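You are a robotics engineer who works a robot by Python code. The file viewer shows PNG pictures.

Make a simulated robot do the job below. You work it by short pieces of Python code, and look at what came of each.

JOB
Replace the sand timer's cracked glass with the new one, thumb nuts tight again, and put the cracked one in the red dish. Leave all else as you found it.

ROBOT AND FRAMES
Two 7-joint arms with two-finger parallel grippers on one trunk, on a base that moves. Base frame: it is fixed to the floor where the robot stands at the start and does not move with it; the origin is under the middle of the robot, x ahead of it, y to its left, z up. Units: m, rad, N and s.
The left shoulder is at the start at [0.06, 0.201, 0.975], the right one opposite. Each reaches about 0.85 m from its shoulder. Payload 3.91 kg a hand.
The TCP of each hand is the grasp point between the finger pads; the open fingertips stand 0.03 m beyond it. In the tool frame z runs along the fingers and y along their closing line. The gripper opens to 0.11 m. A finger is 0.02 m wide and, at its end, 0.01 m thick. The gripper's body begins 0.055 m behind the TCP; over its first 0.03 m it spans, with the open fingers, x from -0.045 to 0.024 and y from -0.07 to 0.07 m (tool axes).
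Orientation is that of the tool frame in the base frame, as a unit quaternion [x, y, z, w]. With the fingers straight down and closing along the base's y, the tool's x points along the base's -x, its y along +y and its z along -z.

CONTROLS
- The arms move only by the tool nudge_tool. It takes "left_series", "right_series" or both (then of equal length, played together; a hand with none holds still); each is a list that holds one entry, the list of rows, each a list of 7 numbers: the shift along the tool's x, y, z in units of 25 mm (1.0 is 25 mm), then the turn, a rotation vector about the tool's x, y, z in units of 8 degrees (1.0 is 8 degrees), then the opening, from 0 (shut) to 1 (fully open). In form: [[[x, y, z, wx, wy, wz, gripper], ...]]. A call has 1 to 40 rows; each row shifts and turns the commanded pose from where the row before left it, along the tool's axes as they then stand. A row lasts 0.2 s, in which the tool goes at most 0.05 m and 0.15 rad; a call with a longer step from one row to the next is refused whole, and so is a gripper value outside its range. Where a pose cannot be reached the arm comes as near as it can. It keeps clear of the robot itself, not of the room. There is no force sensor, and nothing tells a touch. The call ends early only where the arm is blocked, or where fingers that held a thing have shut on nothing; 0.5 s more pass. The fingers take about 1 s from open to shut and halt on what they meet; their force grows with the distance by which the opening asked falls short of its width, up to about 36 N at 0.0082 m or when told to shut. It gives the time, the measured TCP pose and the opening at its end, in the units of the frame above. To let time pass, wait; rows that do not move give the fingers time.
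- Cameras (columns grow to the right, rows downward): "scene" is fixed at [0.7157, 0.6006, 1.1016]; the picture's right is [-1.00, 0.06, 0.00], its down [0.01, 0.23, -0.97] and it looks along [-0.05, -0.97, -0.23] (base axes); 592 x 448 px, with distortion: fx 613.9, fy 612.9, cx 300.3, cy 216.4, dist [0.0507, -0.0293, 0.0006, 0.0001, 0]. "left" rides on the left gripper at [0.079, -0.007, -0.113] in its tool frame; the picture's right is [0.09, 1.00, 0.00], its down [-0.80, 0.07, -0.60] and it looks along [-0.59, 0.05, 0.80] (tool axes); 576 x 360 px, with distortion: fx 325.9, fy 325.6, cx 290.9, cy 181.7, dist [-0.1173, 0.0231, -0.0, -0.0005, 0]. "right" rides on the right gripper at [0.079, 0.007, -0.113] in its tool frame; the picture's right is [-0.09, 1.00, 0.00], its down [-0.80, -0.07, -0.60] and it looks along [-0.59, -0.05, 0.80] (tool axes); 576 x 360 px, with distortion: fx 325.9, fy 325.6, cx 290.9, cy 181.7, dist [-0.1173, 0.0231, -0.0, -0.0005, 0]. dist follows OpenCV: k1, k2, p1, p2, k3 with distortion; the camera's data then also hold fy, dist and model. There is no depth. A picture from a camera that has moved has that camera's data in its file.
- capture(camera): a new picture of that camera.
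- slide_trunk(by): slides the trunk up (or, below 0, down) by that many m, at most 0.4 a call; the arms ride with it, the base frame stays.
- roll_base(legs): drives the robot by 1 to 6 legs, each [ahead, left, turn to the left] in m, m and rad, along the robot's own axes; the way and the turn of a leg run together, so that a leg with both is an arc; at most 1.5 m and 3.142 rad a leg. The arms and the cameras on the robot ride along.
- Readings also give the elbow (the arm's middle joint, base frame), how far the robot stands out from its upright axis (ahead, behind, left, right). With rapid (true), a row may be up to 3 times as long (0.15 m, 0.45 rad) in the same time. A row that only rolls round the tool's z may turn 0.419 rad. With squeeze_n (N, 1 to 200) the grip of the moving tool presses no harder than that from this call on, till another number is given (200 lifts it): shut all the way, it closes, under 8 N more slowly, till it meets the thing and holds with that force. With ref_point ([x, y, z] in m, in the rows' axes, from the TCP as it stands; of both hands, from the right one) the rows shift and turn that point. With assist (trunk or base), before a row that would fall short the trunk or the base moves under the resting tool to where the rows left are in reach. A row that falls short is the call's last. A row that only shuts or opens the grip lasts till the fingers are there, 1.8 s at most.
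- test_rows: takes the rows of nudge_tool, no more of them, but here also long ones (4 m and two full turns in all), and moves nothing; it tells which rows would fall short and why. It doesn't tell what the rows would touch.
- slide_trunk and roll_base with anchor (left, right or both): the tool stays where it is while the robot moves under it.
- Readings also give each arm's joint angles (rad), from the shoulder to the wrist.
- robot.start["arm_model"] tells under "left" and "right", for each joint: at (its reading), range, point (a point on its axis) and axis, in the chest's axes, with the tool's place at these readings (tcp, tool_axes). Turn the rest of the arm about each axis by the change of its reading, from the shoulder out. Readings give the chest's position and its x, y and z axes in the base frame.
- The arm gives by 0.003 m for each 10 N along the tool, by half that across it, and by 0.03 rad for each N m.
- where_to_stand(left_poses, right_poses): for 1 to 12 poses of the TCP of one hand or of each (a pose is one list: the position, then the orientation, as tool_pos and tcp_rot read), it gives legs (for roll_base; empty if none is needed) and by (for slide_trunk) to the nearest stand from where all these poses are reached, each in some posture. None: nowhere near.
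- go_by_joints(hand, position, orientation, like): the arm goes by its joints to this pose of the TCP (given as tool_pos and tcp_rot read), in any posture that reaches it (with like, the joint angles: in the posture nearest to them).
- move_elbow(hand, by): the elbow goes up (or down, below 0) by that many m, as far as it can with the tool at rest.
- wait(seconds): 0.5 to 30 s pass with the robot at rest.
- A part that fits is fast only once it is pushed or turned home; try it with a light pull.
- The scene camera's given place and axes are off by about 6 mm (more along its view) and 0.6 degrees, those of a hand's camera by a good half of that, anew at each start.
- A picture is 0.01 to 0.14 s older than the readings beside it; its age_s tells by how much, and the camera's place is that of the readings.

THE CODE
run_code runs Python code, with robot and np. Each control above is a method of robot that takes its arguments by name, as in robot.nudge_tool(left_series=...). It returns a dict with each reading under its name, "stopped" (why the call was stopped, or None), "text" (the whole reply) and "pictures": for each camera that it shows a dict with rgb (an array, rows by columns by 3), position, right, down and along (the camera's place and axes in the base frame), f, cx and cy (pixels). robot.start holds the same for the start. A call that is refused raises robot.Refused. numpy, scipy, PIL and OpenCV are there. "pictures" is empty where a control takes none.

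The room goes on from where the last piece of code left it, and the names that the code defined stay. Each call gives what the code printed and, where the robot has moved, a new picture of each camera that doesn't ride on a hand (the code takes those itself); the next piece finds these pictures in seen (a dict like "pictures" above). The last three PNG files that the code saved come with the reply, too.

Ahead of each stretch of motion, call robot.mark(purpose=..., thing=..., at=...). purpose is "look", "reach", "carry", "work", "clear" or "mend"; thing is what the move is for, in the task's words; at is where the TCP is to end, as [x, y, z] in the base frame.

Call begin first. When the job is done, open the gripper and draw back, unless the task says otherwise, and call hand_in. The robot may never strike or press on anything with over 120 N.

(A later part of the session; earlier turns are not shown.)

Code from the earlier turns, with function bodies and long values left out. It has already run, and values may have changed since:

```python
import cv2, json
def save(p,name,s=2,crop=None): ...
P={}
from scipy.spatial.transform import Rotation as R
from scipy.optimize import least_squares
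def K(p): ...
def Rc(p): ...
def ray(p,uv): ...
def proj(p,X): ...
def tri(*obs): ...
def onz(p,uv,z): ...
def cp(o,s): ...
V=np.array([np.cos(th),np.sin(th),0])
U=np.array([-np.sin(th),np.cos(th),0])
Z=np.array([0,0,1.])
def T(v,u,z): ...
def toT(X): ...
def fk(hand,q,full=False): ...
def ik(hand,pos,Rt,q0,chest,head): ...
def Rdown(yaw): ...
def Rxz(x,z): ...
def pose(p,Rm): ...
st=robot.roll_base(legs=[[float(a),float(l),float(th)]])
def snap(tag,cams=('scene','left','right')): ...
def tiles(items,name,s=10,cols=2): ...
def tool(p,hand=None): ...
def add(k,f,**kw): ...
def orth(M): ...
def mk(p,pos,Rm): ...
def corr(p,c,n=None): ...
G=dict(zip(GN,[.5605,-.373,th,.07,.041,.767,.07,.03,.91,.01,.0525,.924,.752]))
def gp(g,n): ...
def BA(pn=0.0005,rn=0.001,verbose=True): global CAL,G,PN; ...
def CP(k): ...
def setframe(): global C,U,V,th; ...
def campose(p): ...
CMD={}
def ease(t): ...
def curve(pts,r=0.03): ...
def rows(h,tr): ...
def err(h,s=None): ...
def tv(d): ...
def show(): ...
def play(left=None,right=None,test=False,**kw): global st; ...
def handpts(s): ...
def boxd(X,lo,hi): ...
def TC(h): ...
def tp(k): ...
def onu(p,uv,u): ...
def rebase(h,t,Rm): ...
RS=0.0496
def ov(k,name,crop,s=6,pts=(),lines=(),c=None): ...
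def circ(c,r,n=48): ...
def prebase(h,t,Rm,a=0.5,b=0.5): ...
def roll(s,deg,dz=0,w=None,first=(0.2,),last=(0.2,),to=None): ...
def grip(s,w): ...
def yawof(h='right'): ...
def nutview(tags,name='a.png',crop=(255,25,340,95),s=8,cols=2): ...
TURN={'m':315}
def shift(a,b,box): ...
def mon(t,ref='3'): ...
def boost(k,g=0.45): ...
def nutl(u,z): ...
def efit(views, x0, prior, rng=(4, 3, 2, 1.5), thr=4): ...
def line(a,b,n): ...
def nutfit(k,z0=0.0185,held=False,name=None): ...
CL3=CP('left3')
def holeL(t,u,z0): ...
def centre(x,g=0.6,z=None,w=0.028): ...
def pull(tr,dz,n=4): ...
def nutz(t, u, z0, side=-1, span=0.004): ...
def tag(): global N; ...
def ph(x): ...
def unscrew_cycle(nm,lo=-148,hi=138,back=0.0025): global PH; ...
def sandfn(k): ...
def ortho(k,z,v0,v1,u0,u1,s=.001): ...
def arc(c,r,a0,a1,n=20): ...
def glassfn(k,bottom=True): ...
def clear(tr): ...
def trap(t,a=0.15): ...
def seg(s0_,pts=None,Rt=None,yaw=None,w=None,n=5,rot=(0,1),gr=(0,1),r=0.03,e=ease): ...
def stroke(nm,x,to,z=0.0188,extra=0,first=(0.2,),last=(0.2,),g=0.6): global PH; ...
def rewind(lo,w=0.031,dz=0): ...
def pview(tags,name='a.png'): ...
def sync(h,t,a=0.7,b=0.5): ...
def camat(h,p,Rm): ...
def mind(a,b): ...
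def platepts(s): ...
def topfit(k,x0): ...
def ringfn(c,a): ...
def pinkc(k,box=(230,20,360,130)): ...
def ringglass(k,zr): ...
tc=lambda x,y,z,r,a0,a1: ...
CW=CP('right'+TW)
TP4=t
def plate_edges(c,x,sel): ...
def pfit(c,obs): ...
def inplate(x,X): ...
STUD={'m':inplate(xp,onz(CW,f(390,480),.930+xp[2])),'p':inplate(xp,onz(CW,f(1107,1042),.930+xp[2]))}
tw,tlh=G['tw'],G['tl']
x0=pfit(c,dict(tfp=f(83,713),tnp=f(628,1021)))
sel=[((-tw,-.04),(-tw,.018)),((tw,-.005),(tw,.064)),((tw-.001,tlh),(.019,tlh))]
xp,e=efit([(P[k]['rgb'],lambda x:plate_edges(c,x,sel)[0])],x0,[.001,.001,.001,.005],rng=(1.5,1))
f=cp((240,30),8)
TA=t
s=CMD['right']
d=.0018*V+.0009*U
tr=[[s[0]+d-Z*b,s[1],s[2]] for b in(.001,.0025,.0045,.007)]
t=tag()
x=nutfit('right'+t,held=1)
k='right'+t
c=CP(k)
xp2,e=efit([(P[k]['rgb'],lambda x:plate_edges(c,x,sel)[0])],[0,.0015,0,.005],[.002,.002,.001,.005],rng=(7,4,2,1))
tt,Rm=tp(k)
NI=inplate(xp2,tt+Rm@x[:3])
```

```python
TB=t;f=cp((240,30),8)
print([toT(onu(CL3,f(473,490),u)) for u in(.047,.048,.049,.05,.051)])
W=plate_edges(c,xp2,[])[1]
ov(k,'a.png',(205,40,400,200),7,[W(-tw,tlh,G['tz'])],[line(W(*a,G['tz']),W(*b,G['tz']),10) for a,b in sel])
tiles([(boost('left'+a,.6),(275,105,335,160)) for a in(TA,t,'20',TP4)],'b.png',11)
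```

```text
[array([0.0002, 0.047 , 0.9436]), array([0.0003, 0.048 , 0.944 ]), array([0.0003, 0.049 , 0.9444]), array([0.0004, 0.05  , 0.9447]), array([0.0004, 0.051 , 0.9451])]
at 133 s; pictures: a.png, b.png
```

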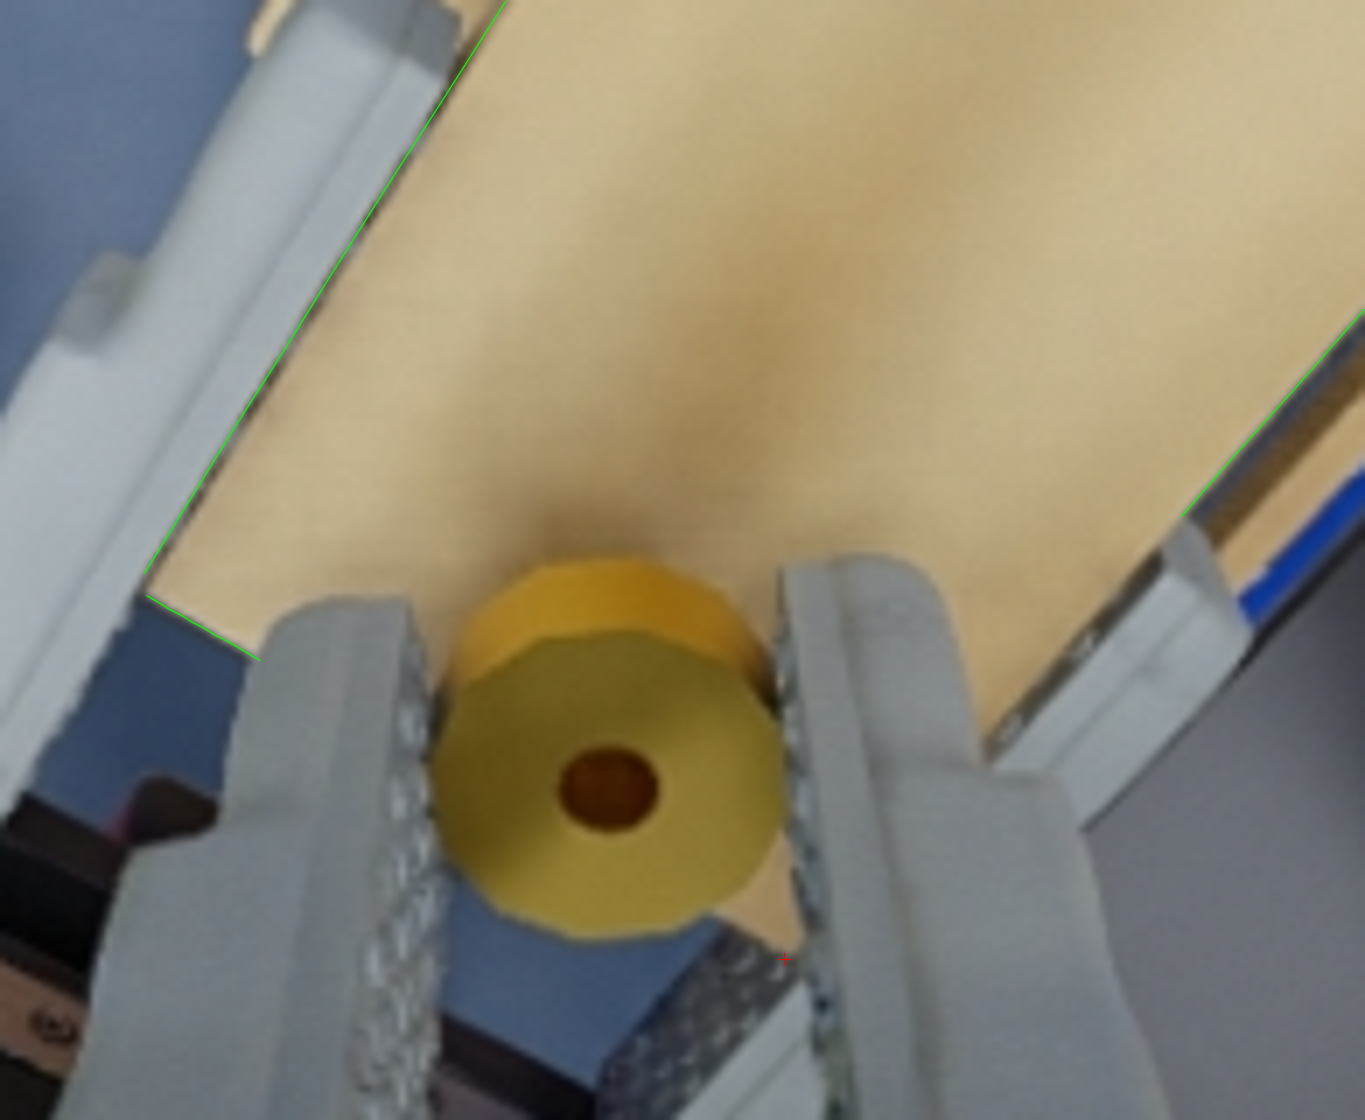

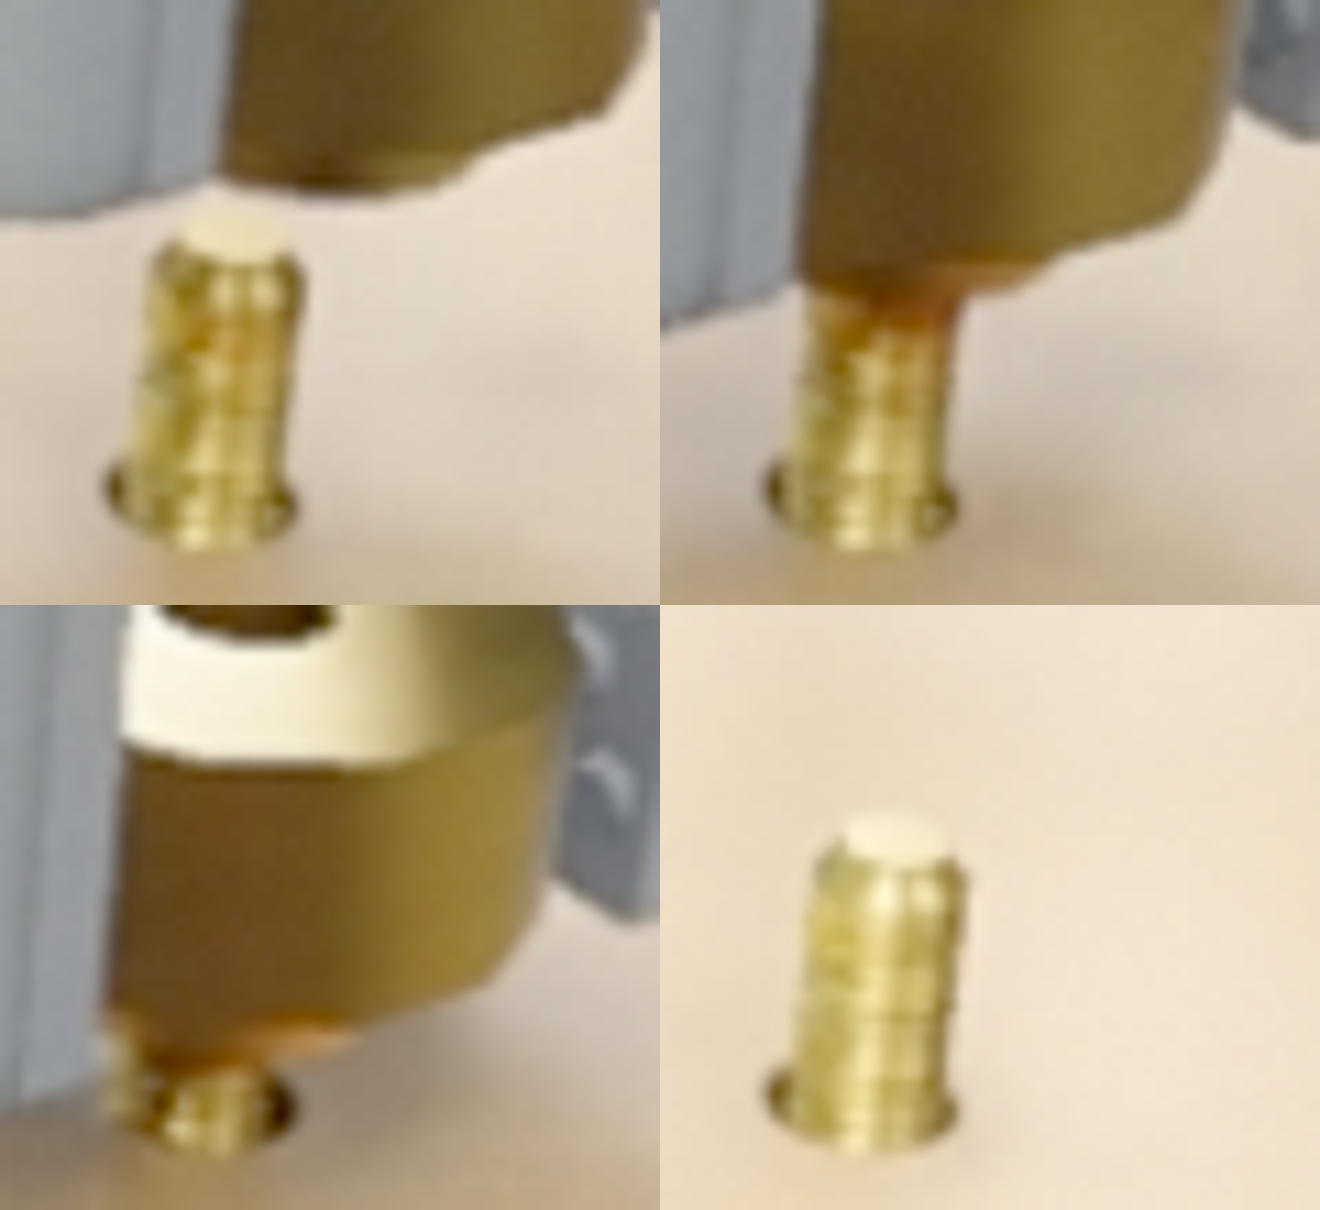

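```python
def nutinplate(t,sel,x0=(0,.0015,0,.005),held=1):
    k='right'+t;c=CP(k);x=nutfit(k,held=held)
    xp,e=efit([(P[k]['rgb'],lambda x:plate_edges(c,x,sel)[0])],x0,[.002,.002,.001,.005],rng=(7,4,2,1));tt,Rm=tp(k);NI=inplate(xp,tt+Rm@x[:3]);print('plate',xp,'nut',NI,round(e,2));return NI,x
nutinplate('20',sel)
s=CMD['right'];d=-.0002*V+.0014*U
tr=[[s[0]+d*a+Z*b,s[1],s[2]] for a,b in((.3,.0024),(1,.0024),(1,.001),(1,-.0005))]
robot.mark(purpose='work',thing='thumb nut (fit onto the near stud)',at=list(map(float,tr[-1][0])))
play(right=tr);t=tag();snap(t);NI,x=nutinplate(t,sel)
ov('left'+t,'b.png',(240,30,360,160),8,[T(0,.0493,z) for z in(.919,.9407)],c=CL3)
```

```text
right20 nut in tool mm [-0.41  0.17 18.68] phase(cw) deg 0.7 e 0.09
plate [-0.0013  0.0003  0.0017 -0.0018] nut [-0.0002  0.0508  0.9381] 0.05
t 133.8 stopped None chest [0.1481, -0.0209, 0.9755]
left cmd [-0.0001  0.0519  0.9099] err mm [0.4 0.6 2.5] mrad [-2.  2.  3.] w 0.0597 q [-0.017, 1.089, 0.312, 1.555, 1.393, 0.944, 0.581]
right cmd [0.0016 0.0527 0.9605] err mm [-1.1 -0.2  1. ] mrad [ 4.  1. -7.] w 0.0227 q [0.387, 0.829, 1.152, 1.454, -1.005, 1.604, -1.436]
right42 nut in tool mm [-0.48  0.22 19.43] phase(cw) deg -1.4 e 0.1
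plate [-0.0012  0.0033  0.0012 -0.0061] nut [0.0001 0.0496 0.9424] 0.21
at 134 s; pictures: scene, b.png
```

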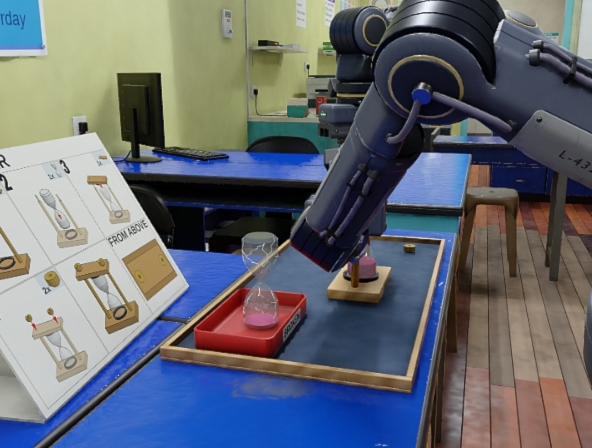

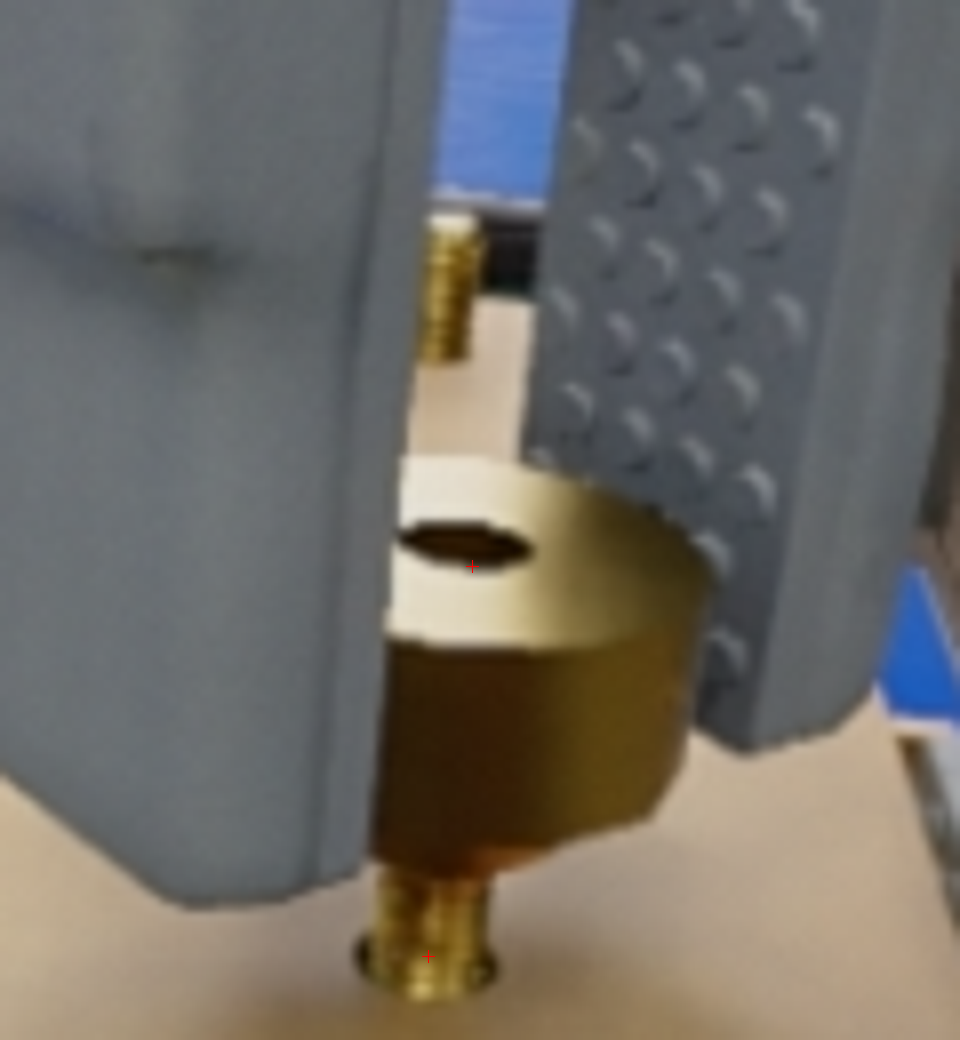

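```python
s=CMD['right'];tr=[[s[0]-Z*.0058*i/5,R.from_rotvec(Z*np.radians(8.4*i)).as_matrix()@s[1],s[2]] for i in range(1,6)]
play(right=tr);t=tag();snap(t);x=nutfit('right'+t,held=1);print(toT(tp('right'+t)[0]));mon(t,TP4)
tiles([(boost('right'+a),(278,138,305,165)) for a in('13','19','20',t)],'c.png',18);ov('left'+t,'b.png',(240,30,360,160),8,[],nutl(RS,.9361),c=CL3)
```

```text
t 135.1 stopped None chest [0.1479, -0.0209, 0.975]
left cmd [-0.0001  0.0519  0.9099] err mm [0.4 0.7 2.5] mrad [-1.  1.  2.] w 0.0597 q [-0.017, 1.087, 0.312, 1.555, 1.393, 0.944, 0.583]
right cmd [0.0016 0.0527 0.9547] err mm [-1.4 -0.8  2.5] mrad [ 0.  0. -3.] w 0.0225 q [0.424, 0.899, 1.251, 1.464, -1.086, 1.656, -2.135]
right43 nut in tool mm [-0.89  0.18 19.79] phase(cw) deg 10.5 e 0.11
[0.0012 0.0523 0.9574]
left bg (array([0.13, 0.16]), 0.999) scene base (array([-0.18,  0.06]), 0.997)
at 135 s; pictures: scene, c.png, b.png
```

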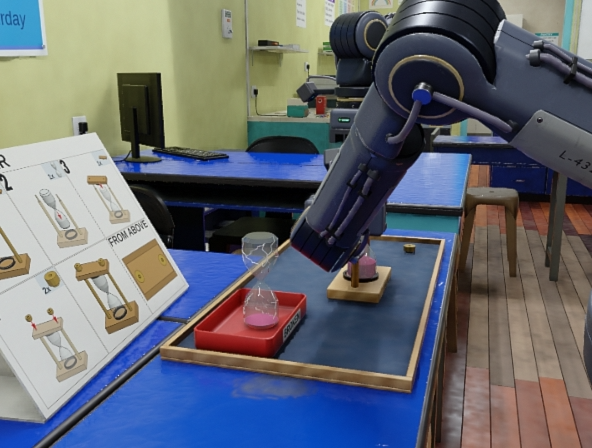

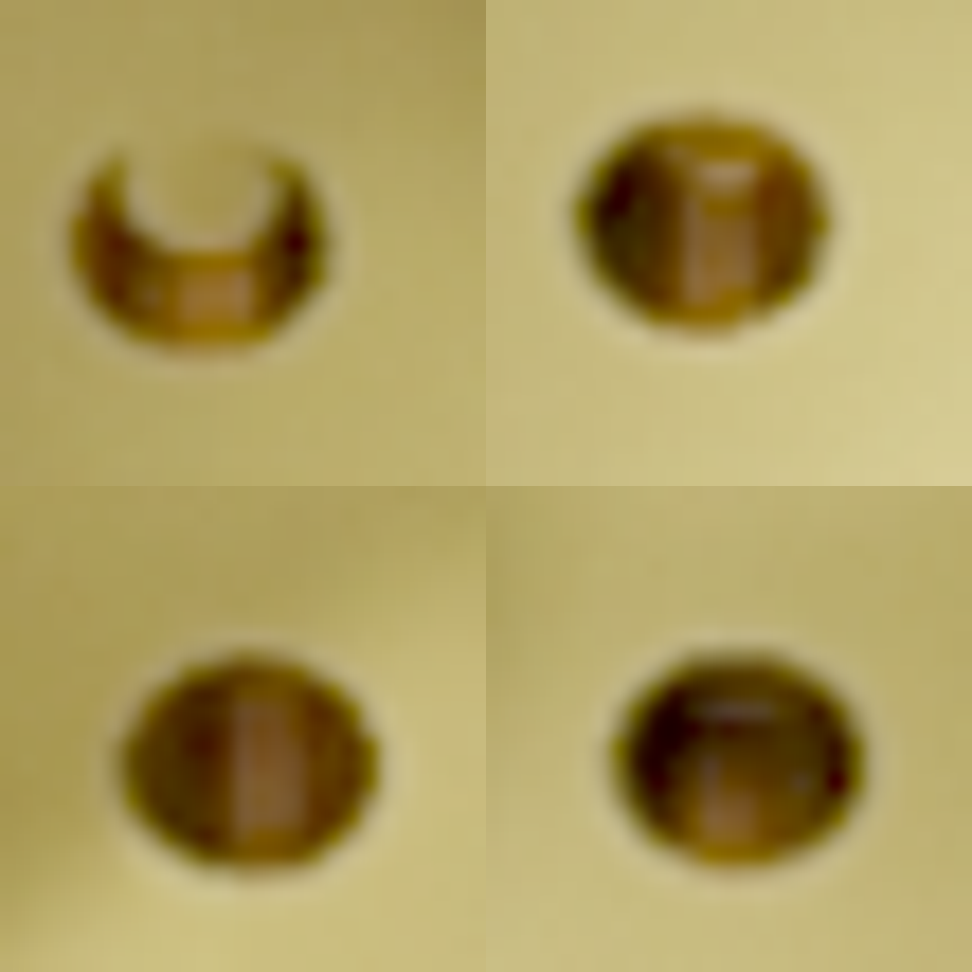

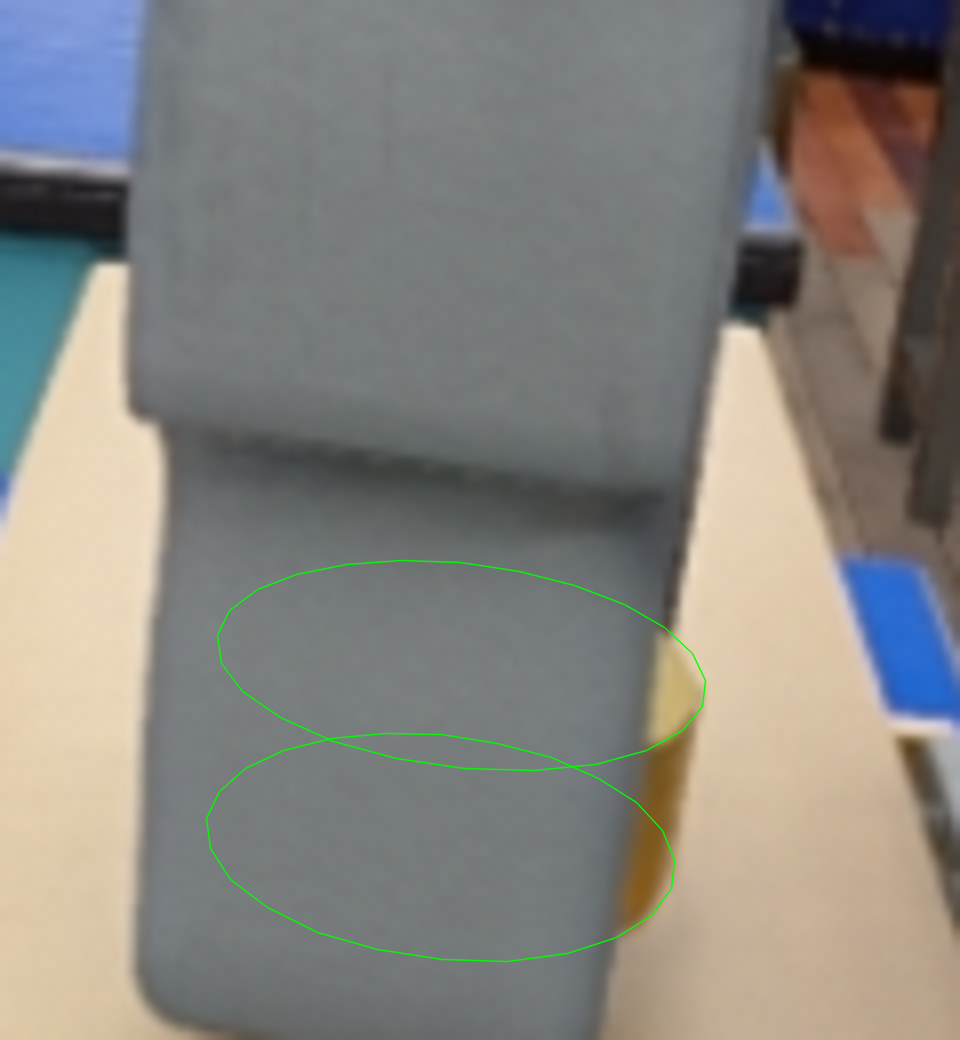

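```python
def about(tr,s,e):
    for a in tr: a[0]=a[0]+s[1]@e-a[1]@e
    return tr
robot.mark(purpose='work',thing='thumb nut on the near stud (screw tight)',at=list(map(float,T(0,RS,0.9525))))
s=CMD['right'];d=-130-yawof();tr=about(roll(s,d,dz=-.0007),s,np.array([-.0006,0,0]))
p0=ph(x);play(right=tr);t=tag();snap(t);mon(t,TP4);x=nutfit('right'+t,held=1);PH=ph(x);TURN['p']=d-((PH-p0+15)%30-15);print(TURN)
ov('left'+t,'b.png',(240,70,360,170),9,[T(0,RS,z) for z in(.9331,.9361)],c=CL3)
```

```text
t 138.3 stopped None chest [0.148, -0.0208, 0.9754]
left cmd [-0.0001  0.0519  0.9099] err mm [0.3 0.7 2.5] mrad [-2.  2.  3.] w 0.0597 q [-0.017, 1.089, 0.312, 1.555, 1.393, 0.946, 0.581]
right cmd [0.0014 0.0532 0.954 ] err mm [-0.7 -0.6  1.6] mrad [ 2. -1. -8.] w 0.0214 q [-0.054, 0.571, 0.33, 1.468, -0.527, 1.292, 2.81]
left bg (array([0.02, 0.26]), 0.999) scene base (array([-0.17,  0.06]), 0.998)
right44 nut in tool mm [-1.3   0.19 19.38] phase(cw) deg -9.7 e 0.09
{'m': np.float64(1151.230635256793), 'p': np.float64(-311.97583809588883)}
at 138 s; pictures: scene, b.png
```

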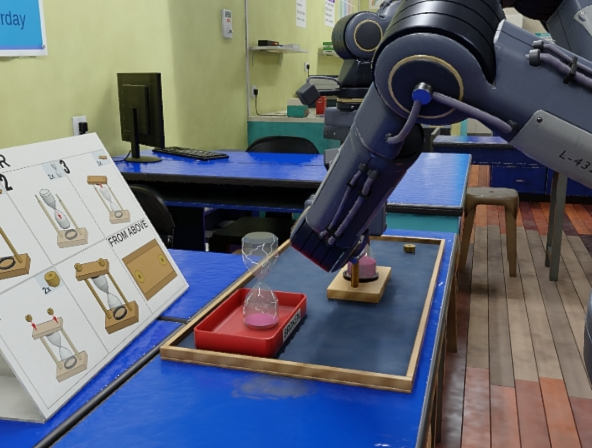

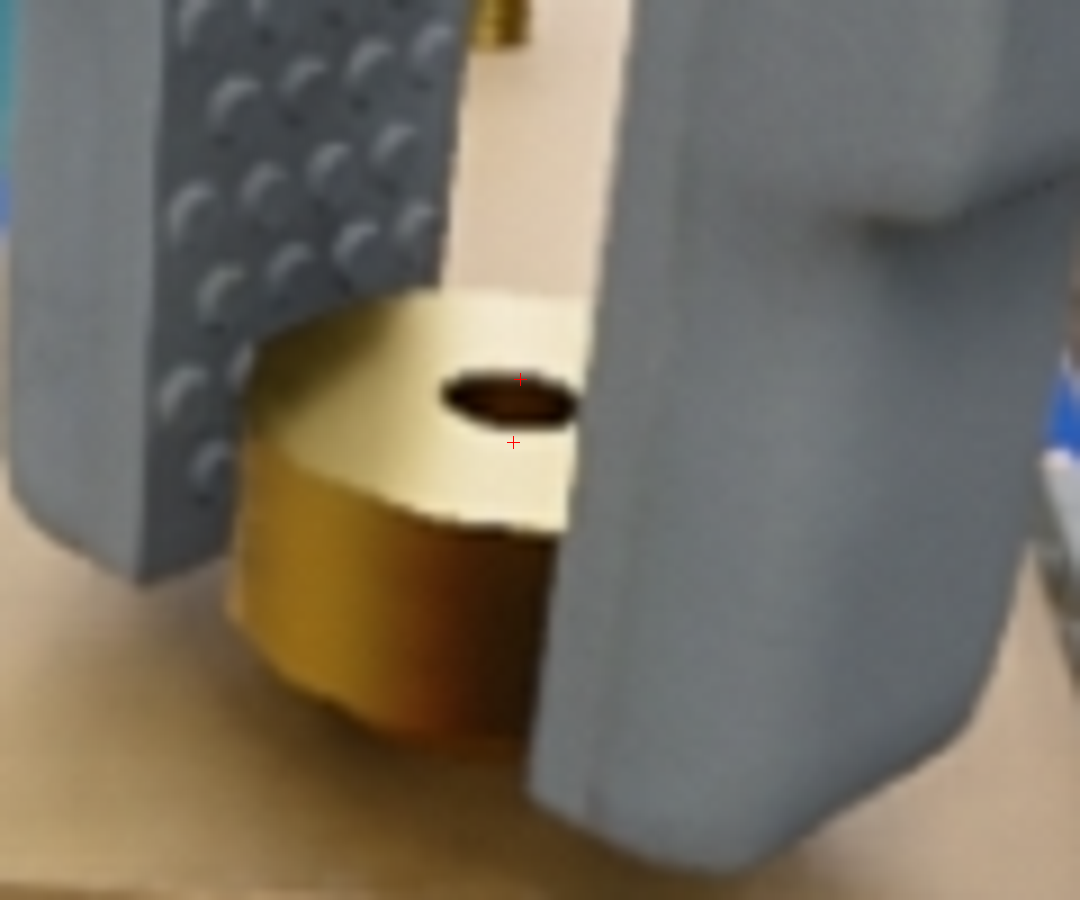

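```python
def holeP(t):
    g=P['left'+t]['rgb'].astype(float).mean(2)[104:128,284:310];m=(g<(g.min()+np.percentile(g,60))/2).astype(np.uint8)
    n,lab,stt,cen=cv2.connectedComponentsWithStats(m);j=1+np.argmin(np.linalg.norm(cen[1:]-[12,13],axis=1));uv=cen[j]+[284,104]
    return uv.round(2),(toT(onu(CL3,uv,RS))*1e3).round(2),stt[j,4]
print('ref',holeP('13'),holeP('15'),holeP('17'),holeP('19'),'now',holeP(t))
ts=[t]
for i in range(2):
    t1,x=rewind(152);t,x=stroke('p',x,-125,z=.0195);print(holeP(t));ts.append(t)
pview(ts+['13'])
```

```text
ref (array([296.4 , 118.89]), array([  0.04,  49.6 , 933.01]), np.int32(83)) (array([295.15, 117.56]), array([  0.59,  49.6 , 933.53]), np.int32(81)) (array([295.5 , 115.94]), array([  0.52,  49.6 , 934.24]), np.int32(86)) (array([294.85, 114.14]), array([  0.85,  49.6 , 934.98]), np.int32(81)) now (array([296.66, 114.38]), array([  0.14,  49.6 , 934.94]), np.int32(77))
t 142.5 stopped None chest [0.1477, -0.0212, 0.9742]
left cmd [-0.0001  0.0519  0.9099] err mm [0.3 0.8 2.5] mrad [-3.  1.  4.] w 0.0597 q [-0.017, 1.086, 0.312, 1.557, 1.393, 0.944, 0.583]
right cmd [0.0014 0.0532 0.954 ] err mm [-0.  -1.8  0.4] mrad [ 5. -1.  2.] w 0.0314 q [0.431, 0.909, 1.264, 1.468, -1.096, 1.658, -2.264]
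right45 nut in tool mm [-0.74 -0.19 18.4 ] phase(cw) deg 1.1 e 0.11
t 146.9 stopped None chest [0.1472, -0.0216, 0.9757]
left cmd [-0.0001  0.0519  0.9099] err mm [0.3 0.7 2.5] mrad [-3.  1.  4.] w 0.0597 q [-0.017, 1.089, 0.312, 1.555, 1.393, 0.946, 0.581]
right cmd [0.0009 0.0534 0.9538] err mm [-0.2 -1.2  0.2] mrad [ 0.  2. -1.] w 0.0211 q [-0.042, 0.572, 0.346, 1.47, -0.538, 1.295, 2.724]
left bg (array([ 2.18, -0.34]), 0.998) scene base (array([-0.03,  0.49]), 0.992)
right46 nut in tool mm [-0.52  0.2  19.41] phase(cw) deg 10.1 e 0.09
== turned -625.7
(array([296.16, 116.37]), array([  0.24,  49.6 , 934.08]), np.int32(81))
t 150.7 stopped None chest [0.1472, -0.0216, 0.976]
left cmd [-0.0001  0.0519  0.9099] err mm [0.3 0.8 2.5] mrad [-0. -0.  4.] w 0.0597 q [-0.017, 1.089, 0.312, 1.555, 1.393, 0.946, 0.581]
right cmd [0.0009 0.0534 0.9538] err mm [-0.3 -1.1  0.7] mrad [-4.  0.  1.] w 0.0312 q [0.417, 0.888, 1.23, 1.47, -1.077, 1.642, -2.007]
right47 nut in tool mm [ 0.13  0.54 19.91] phase(cw) deg -2.7 e 0.08
t 155.0 stopped None chest [0.147, -0.0214, 0.9757]
left cmd [-0.0001  0.0519  0.9099] err mm [0.3 0.8 2.5] mrad [-1.  1.  2.] w 0.0597 q [-0.017, 1.089, 0.312, 1.555, 1.393, 0.946, 0.583]
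right cmd [0.0009 0.053  0.9527] err mm [-0.3 -1.1  1. ] mrad [ 1. -2. -4.] w 0.0227 q [-0.045, 0.571, 0.339, 1.471, -0.534, 1.292, 2.721]
left bg (array([ 2.32, -0.35]), 0.998) scene base (array([-0.05,  0.49]), 0.992)
right48 nut in tool mm [-0.23  0.2  20.04] phase(cw) deg -4.1 e 0.11
== turned -914.2
(array([295.68, 118.02]), array([  0.36,  49.6 , 933.35]), np.int32(87))
at 155 s; pictures: scene, a.png
```

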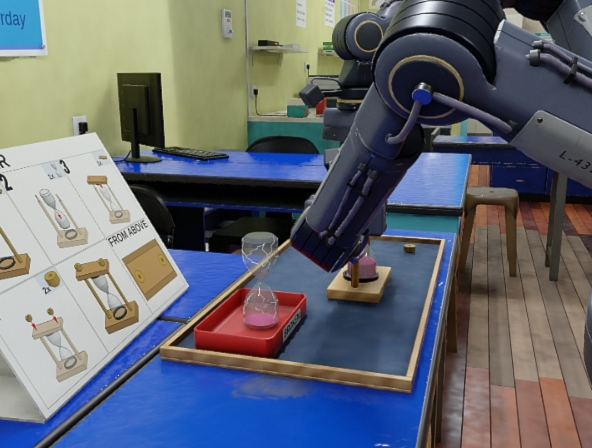

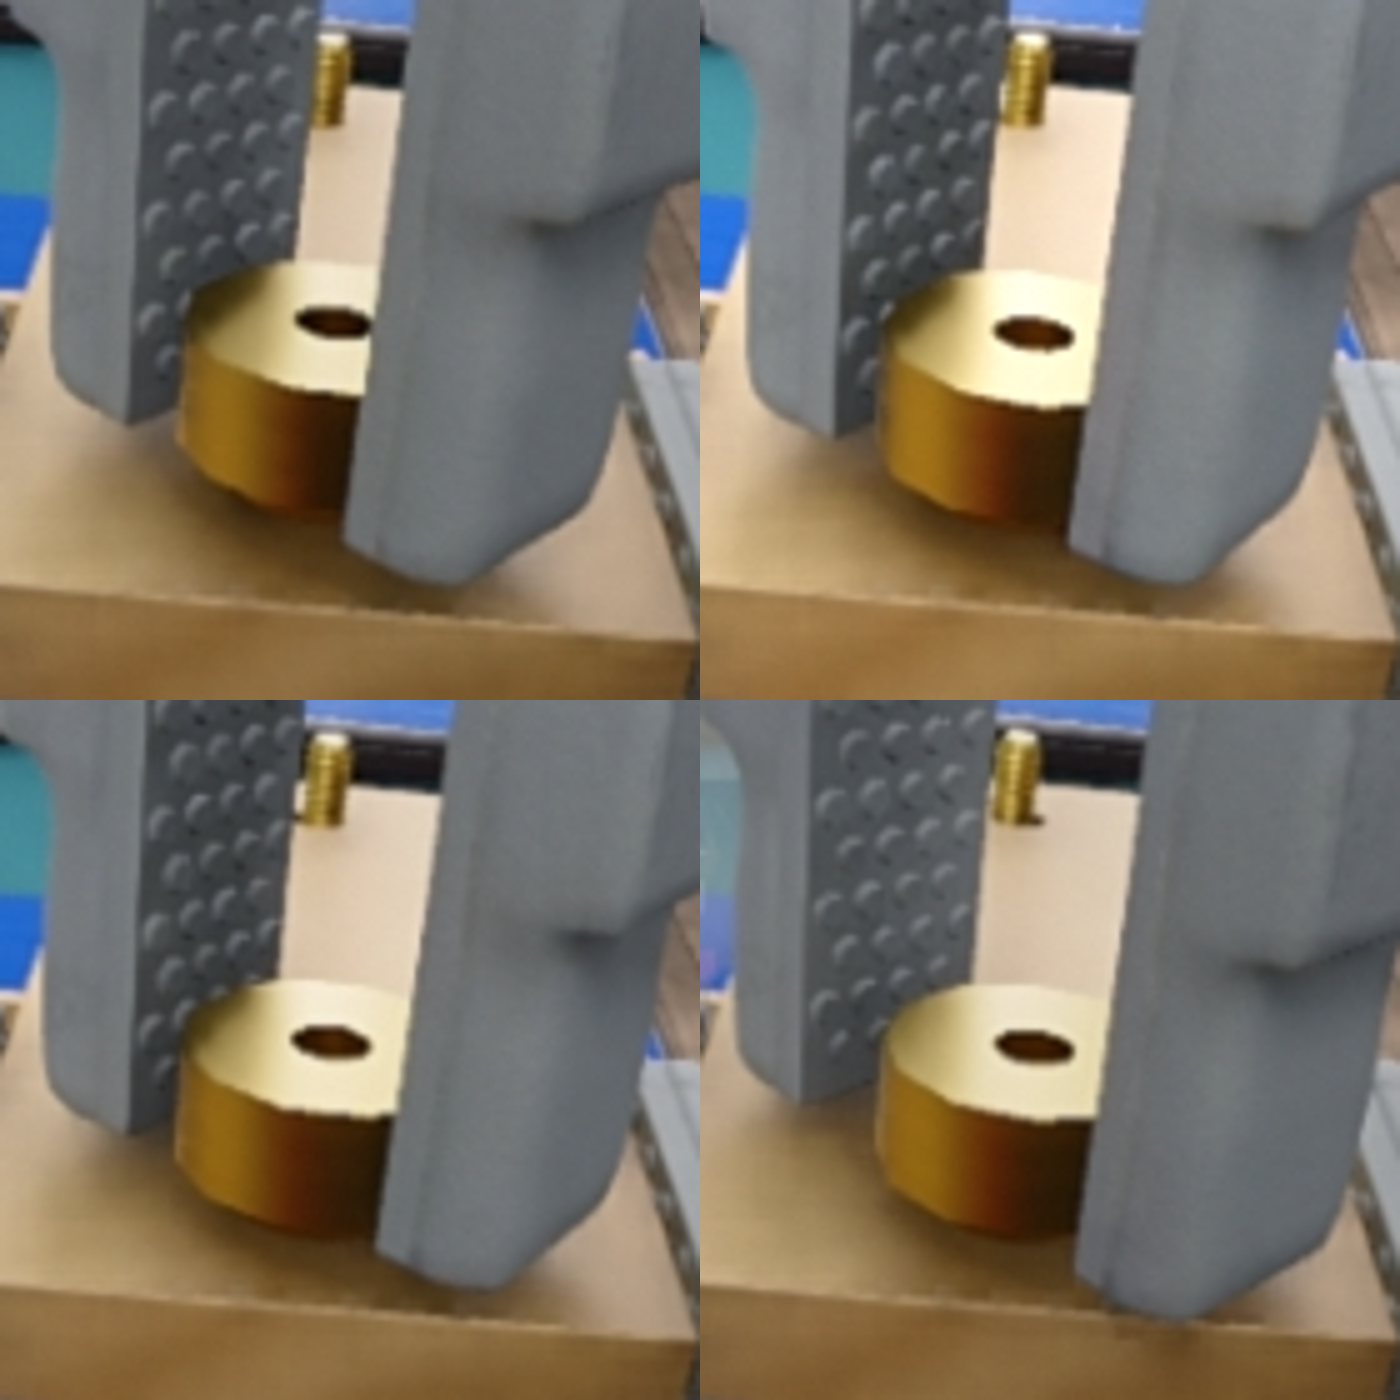

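```python
t1,x=rewind(125);TT0=t1;print(yawof())
t,x=stroke('p',x,yawof()-140,z=.0195,last=(0.2,0.1));mon(t,TT0)
def more(deg,nm,dz=0):
    global PH,x,t
    s=CMD['right'];n=max(1,int(np.ceil(abs(deg)/8)))
    tr=[[s[0]+Z*dz*i/n,s[1]@R.from_rotvec([0,0,-np.radians(deg)*i/n]).as_matrix(),s[2]] for i in range(1,n+1)]
    p0=PH;play(right=tr);t=tag();snap(t);mon(t,TT0);x=nutfit('right'+t,held=1);PH=ph(x);TURN[nm]+=deg-((PH-p0+15)%30-15);print('== yaw',round(yawof(),1),'turned',round(TURN[nm],1))
save(P['right'+t],'right.png',2)
```

```text
t 158.7 stopped None chest [0.1472, -0.0217, 0.9754]
left cmd [-0.0001  0.0519  0.9099] err mm [0.3 0.8 2.5] mrad [-0. -0.  4.] w 0.0597 q [-0.017, 1.087, 0.312, 1.557, 1.393, 0.946, 0.581]
right cmd [0.0009 0.053  0.9527] err mm [-0.9 -0.2 -0.1] mrad [ 4.  2. -4.] w 0.0308 q [0.417, 0.878, 1.208, 1.473, -1.058, 1.62, -1.74]
right49 nut in tool mm [-0.03  0.4  17.76] phase(cw) deg 1.3 e 0.07
149.06756330963663
t 161.2 stopped None chest [0.147, -0.0215, 0.9755]
left cmd [-0.0001  0.0519  0.9099] err mm [0.5 0.9 2.5] mrad [-0. -0.  4.] w 0.0597 q [-0.017, 1.089, 0.312, 1.553, 1.393, 0.946, 0.583]
right cmd [0.0008 0.0528 0.9533] err mm [-0.6 -1.3 -0.8] mrad [-1.  0.  2.] w 0.0228 q [0.237, 0.681, 0.803, 1.471, -0.792, 1.424, 0.55]
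left bg (array([ 2.32, -0.31]), 0.998) scene base (array([-0.  ,  0.48]), 0.992)
right50 nut in tool mm [-0.52  0.11 19.32] phase(cw) deg 1.8 e 0.12
== turned -1054.7
left bg (array([-0.01,  0.17]), 0.999) scene base (array([0.05, 0.  ]), 0.998)
at 161 s; pictures: scene, right.png
```

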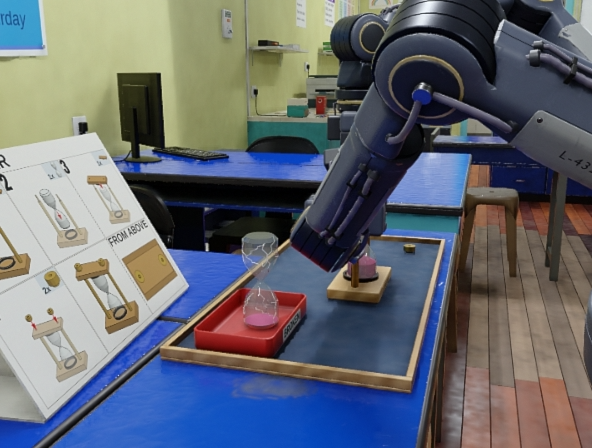

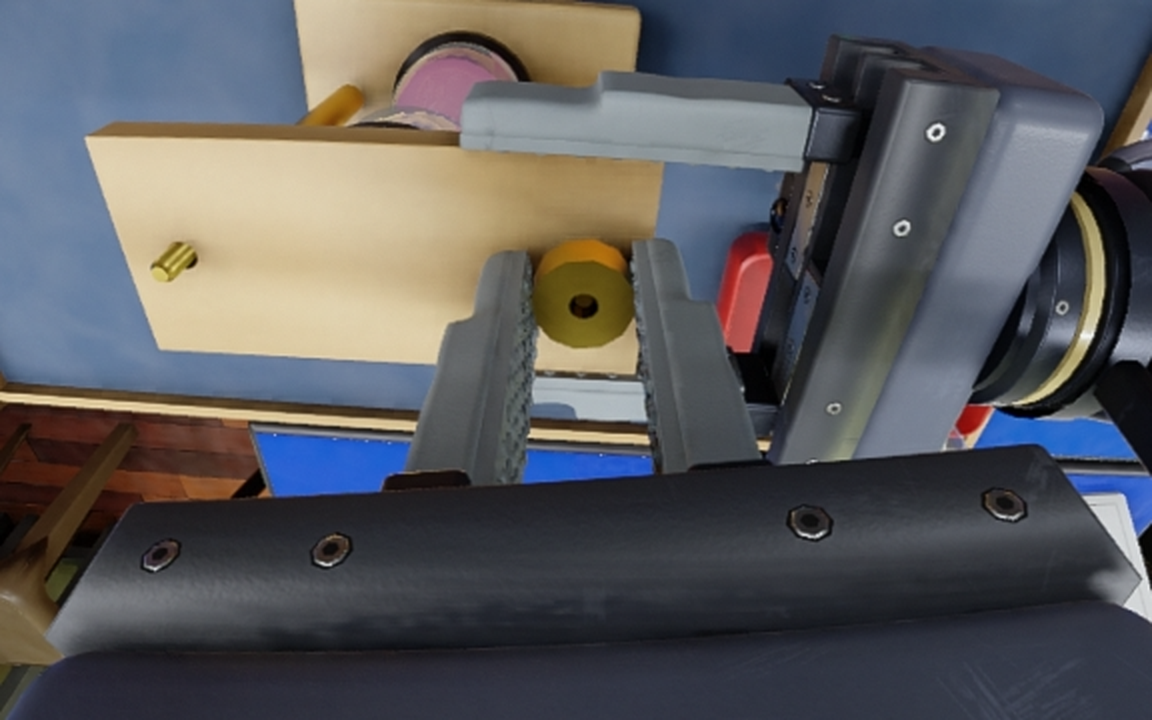

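```python
more(-20,'p')
```

```text
t 162.2 stopped None chest [0.1473, -0.0214, 0.9755]
left cmd [-0.0001  0.0519  0.9099] err mm [0.3 0.8 2.5] mrad [-1.  3.  4.] w 0.0597 q [-0.019, 1.087, 0.312, 1.555, 1.393, 0.944, 0.583]
right cmd [0.0008 0.0528 0.9533] err mm [-0.8 -1.3 -0.9] mrad [-4.  0. -5.] w 0.0228 q [0.194, 0.651, 0.724, 1.475, -0.747, 1.391, 0.876]
left bg (array([-0.18, -0.07]), 0.999) scene base (array([0.05, 0.01]), 0.998)
right51 nut in tool mm [-0.54  0.13 19.34] phase(cw) deg 2.3 e 0.12
== yaw -10.9 turned -1075.2
at 162 s; pictures: scene
```

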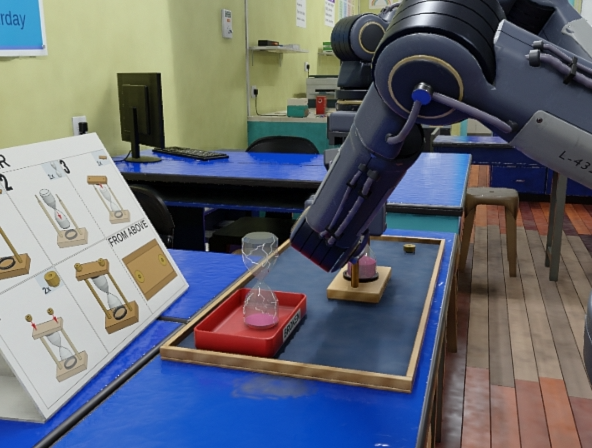

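```python
def tighten(nm,step=-22,n=3):
    for i in range(n):
        p0=PH;w0=st['right_grip_width'];more(step,nm);b=shift('left'+TT0,'left'+t,(60,10,200,130))[0]
        if abs(PH-p0)>2.5 or abs(b[0])>1 or abs(st['right_grip_width']-w0)>.0005 or st['stopped']: break
tighten('p')
```

```text
t 163.1 stopped None chest [0.1473, -0.0214, 0.9756]
left cmd [-0.0001  0.0519  0.9099] err mm [0.3 0.8 2.5] mrad [-1.  3.  4.] w 0.0597 q [-0.019, 1.087, 0.312, 1.555, 1.393, 0.944, 0.583]
right cmd [0.0008 0.0528 0.9533] err mm [-0.7 -1.2 -1. ] mrad [-4.  1.  2.] w 0.0228 q [0.161, 0.637, 0.665, 1.473, -0.714, 1.375, 1.234]
left bg (array([-0.2 , -0.12]), 0.999) scene base (array([0.04, 0.03]), 0.998)
right52 nut in tool mm [-0.54  0.11 19.33] phase(cw) deg 1.5 e 0.12
== yaw -32.9 turned -1096.4
t 164.0 stopped None chest [0.1474, -0.0215, 0.9756]
left cmd [-0.0001  0.0519  0.9099] err mm [0.3 0.8 2.4] mrad [-3.  1.  4.] w 0.0597 q [-0.017, 1.089, 0.312, 1.555, 1.393, 0.946, 0.583]
right cmd [0.0008 0.0528 0.9533] err mm [-0.6 -1.2 -1. ] mrad [ 1. -2.  0.] w 0.0228 q [0.108, 0.613, 0.578, 1.475, -0.663, 1.346, 1.583]
left bg (array([-0.29,  0.01]), 1.0) scene base (array([-0.02,  0.02]), 0.998)
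right53 nut in tool mm [-0.04  0.22 18.57] phase(cw) deg -1.3 e 0.1
== yaw -54.9 turned -1115.6
at 164 s; pictures: scene
```

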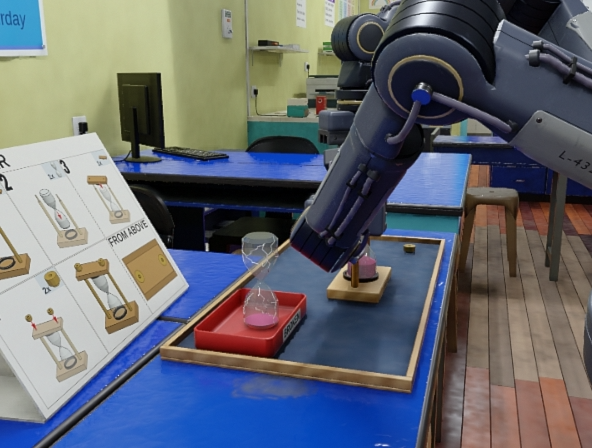

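```python
ta=t;more(-14,'p');print(holeP(ta),holeP(t));pview([ta,t]);tiles([(boost('right'+a,.7),(260,115,322,180)) for a in('13','52',ta,t)],'c.png',9)
```

```text
t 164.7 stopped None chest [0.147, -0.0213, 0.9762]
left cmd [-0.0001  0.0519  0.9099] err mm [0.4 0.7 2.4] mrad [-3.  3.  2.] w 0.0597 q [-0.019, 1.091, 0.312, 1.553, 1.391, 0.946, 0.583]
right cmd [0.0008 0.0528 0.9533] err mm [-0.4 -1.4 -1. ] mrad [ 4.  1. -1.] w 0.0228 q [0.093, 0.607, 0.548, 1.475, -0.644, 1.335, 1.815]
left bg (array([-0.53,  0.16]), 0.999) scene base (array([-0.08, -0.02]), 0.998)
right54 nut in tool mm [-0.31  0.18 19.02] phase(cw) deg 1.5 e 0.09
== yaw -68.9 turned -1132.4
(array([295.91, 119.07]), array([  0.22,  49.6 , 932.91]), np.int32(82)) (array([295.64, 119.09]), array([  0.33,  49.6 , 932.89]), np.int32(85))
at 165 s; pictures: scene, a.png, c.png
```

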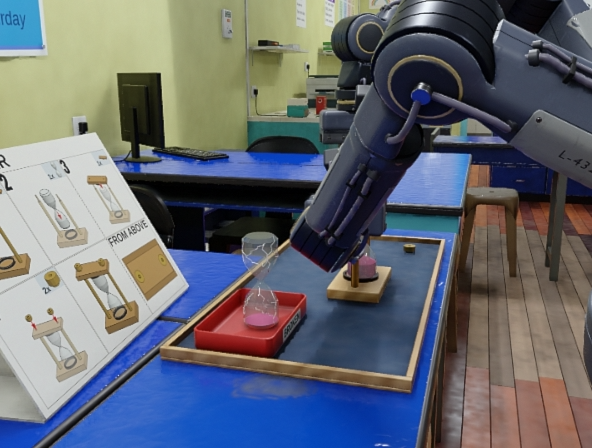

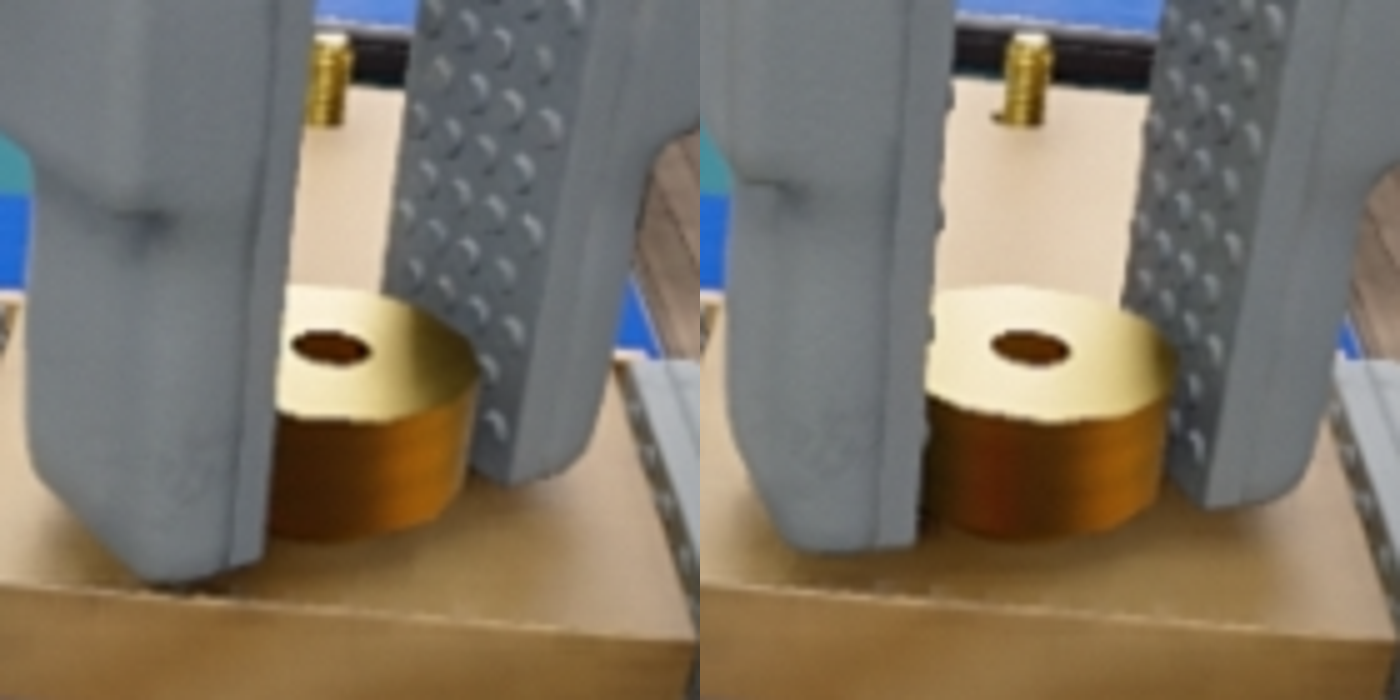

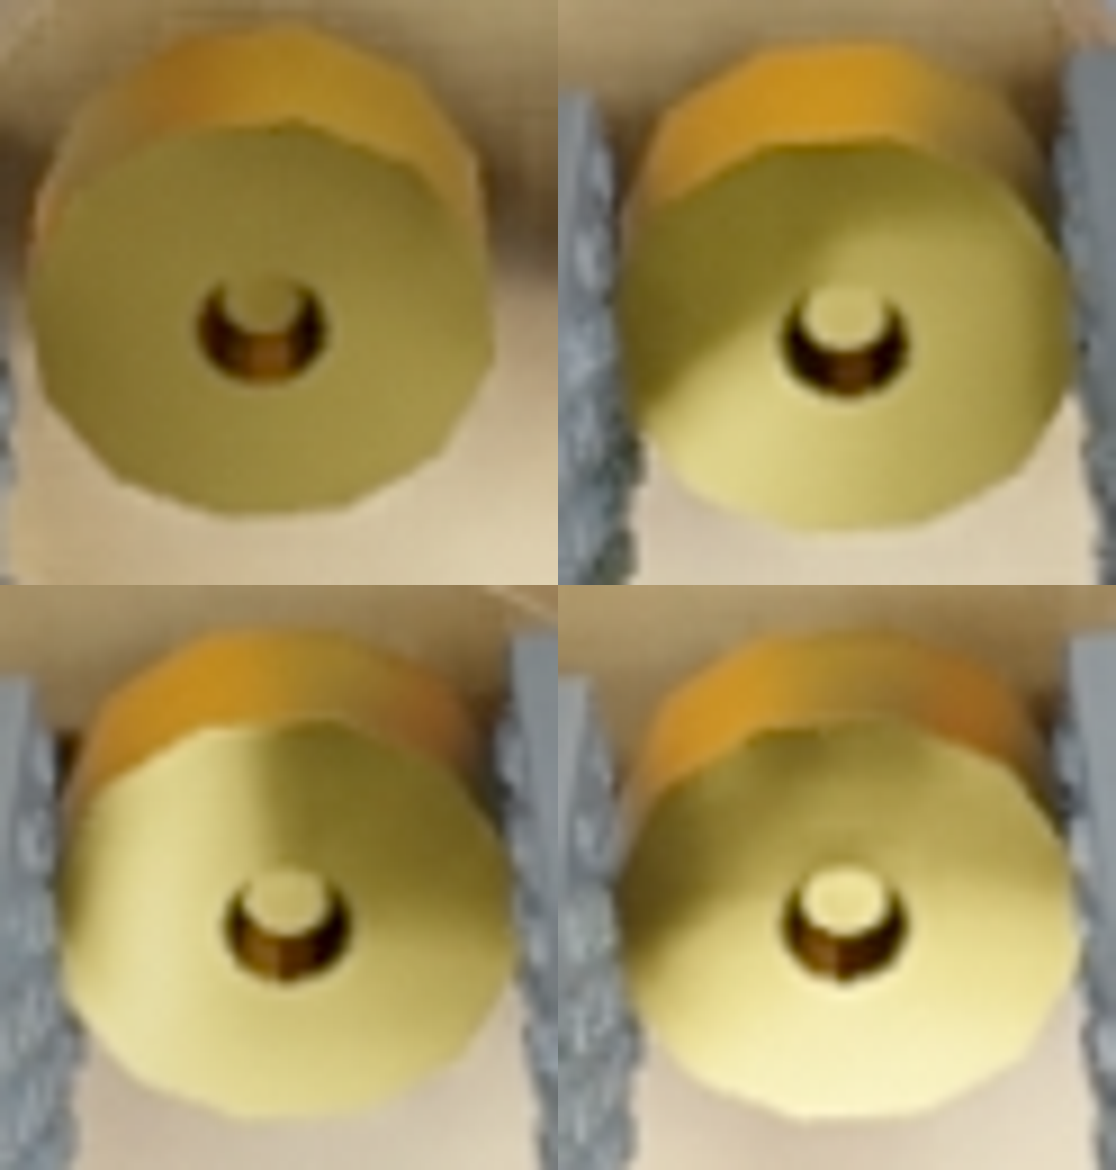

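```python
ta=t;more(-20,'p');print(holeP(t));tiles([(boost('right'+a,.7),(260,115,322,180)) for a in(ta,t)],'c.png',9)
```

```text
t 165.7 stopped None chest [0.1467, -0.0216, 0.9761]
left cmd [-0.0001  0.0519  0.9099] err mm [0.5 0.8 2.4] mrad [-1.  1.  2.] w 0.0597 q [-0.017, 1.091, 0.312, 1.552, 1.389, 0.948, 0.585]
right cmd [0.0008 0.0528 0.9533] err mm [-0.2 -2.3 -0.9] mrad [ 2. -1.  0.] w 0.0228 q [0.042, 0.592, 0.468, 1.475, -0.602, 1.314, 2.133]
left bg (array([-0.61,  0.21]), 0.999) scene base (array([-0.04, -0.01]), 0.998)
right55 nut in tool mm [ 1.28  0.23 18.37] phase(cw) deg -5.2 e 0.12
== yaw -88.9 turned -1145.7
(array([295.6 , 119.11]), array([  0.34,  49.6 , 932.89]), np.int32(83))
at 166 s; pictures: scene, c.png
```

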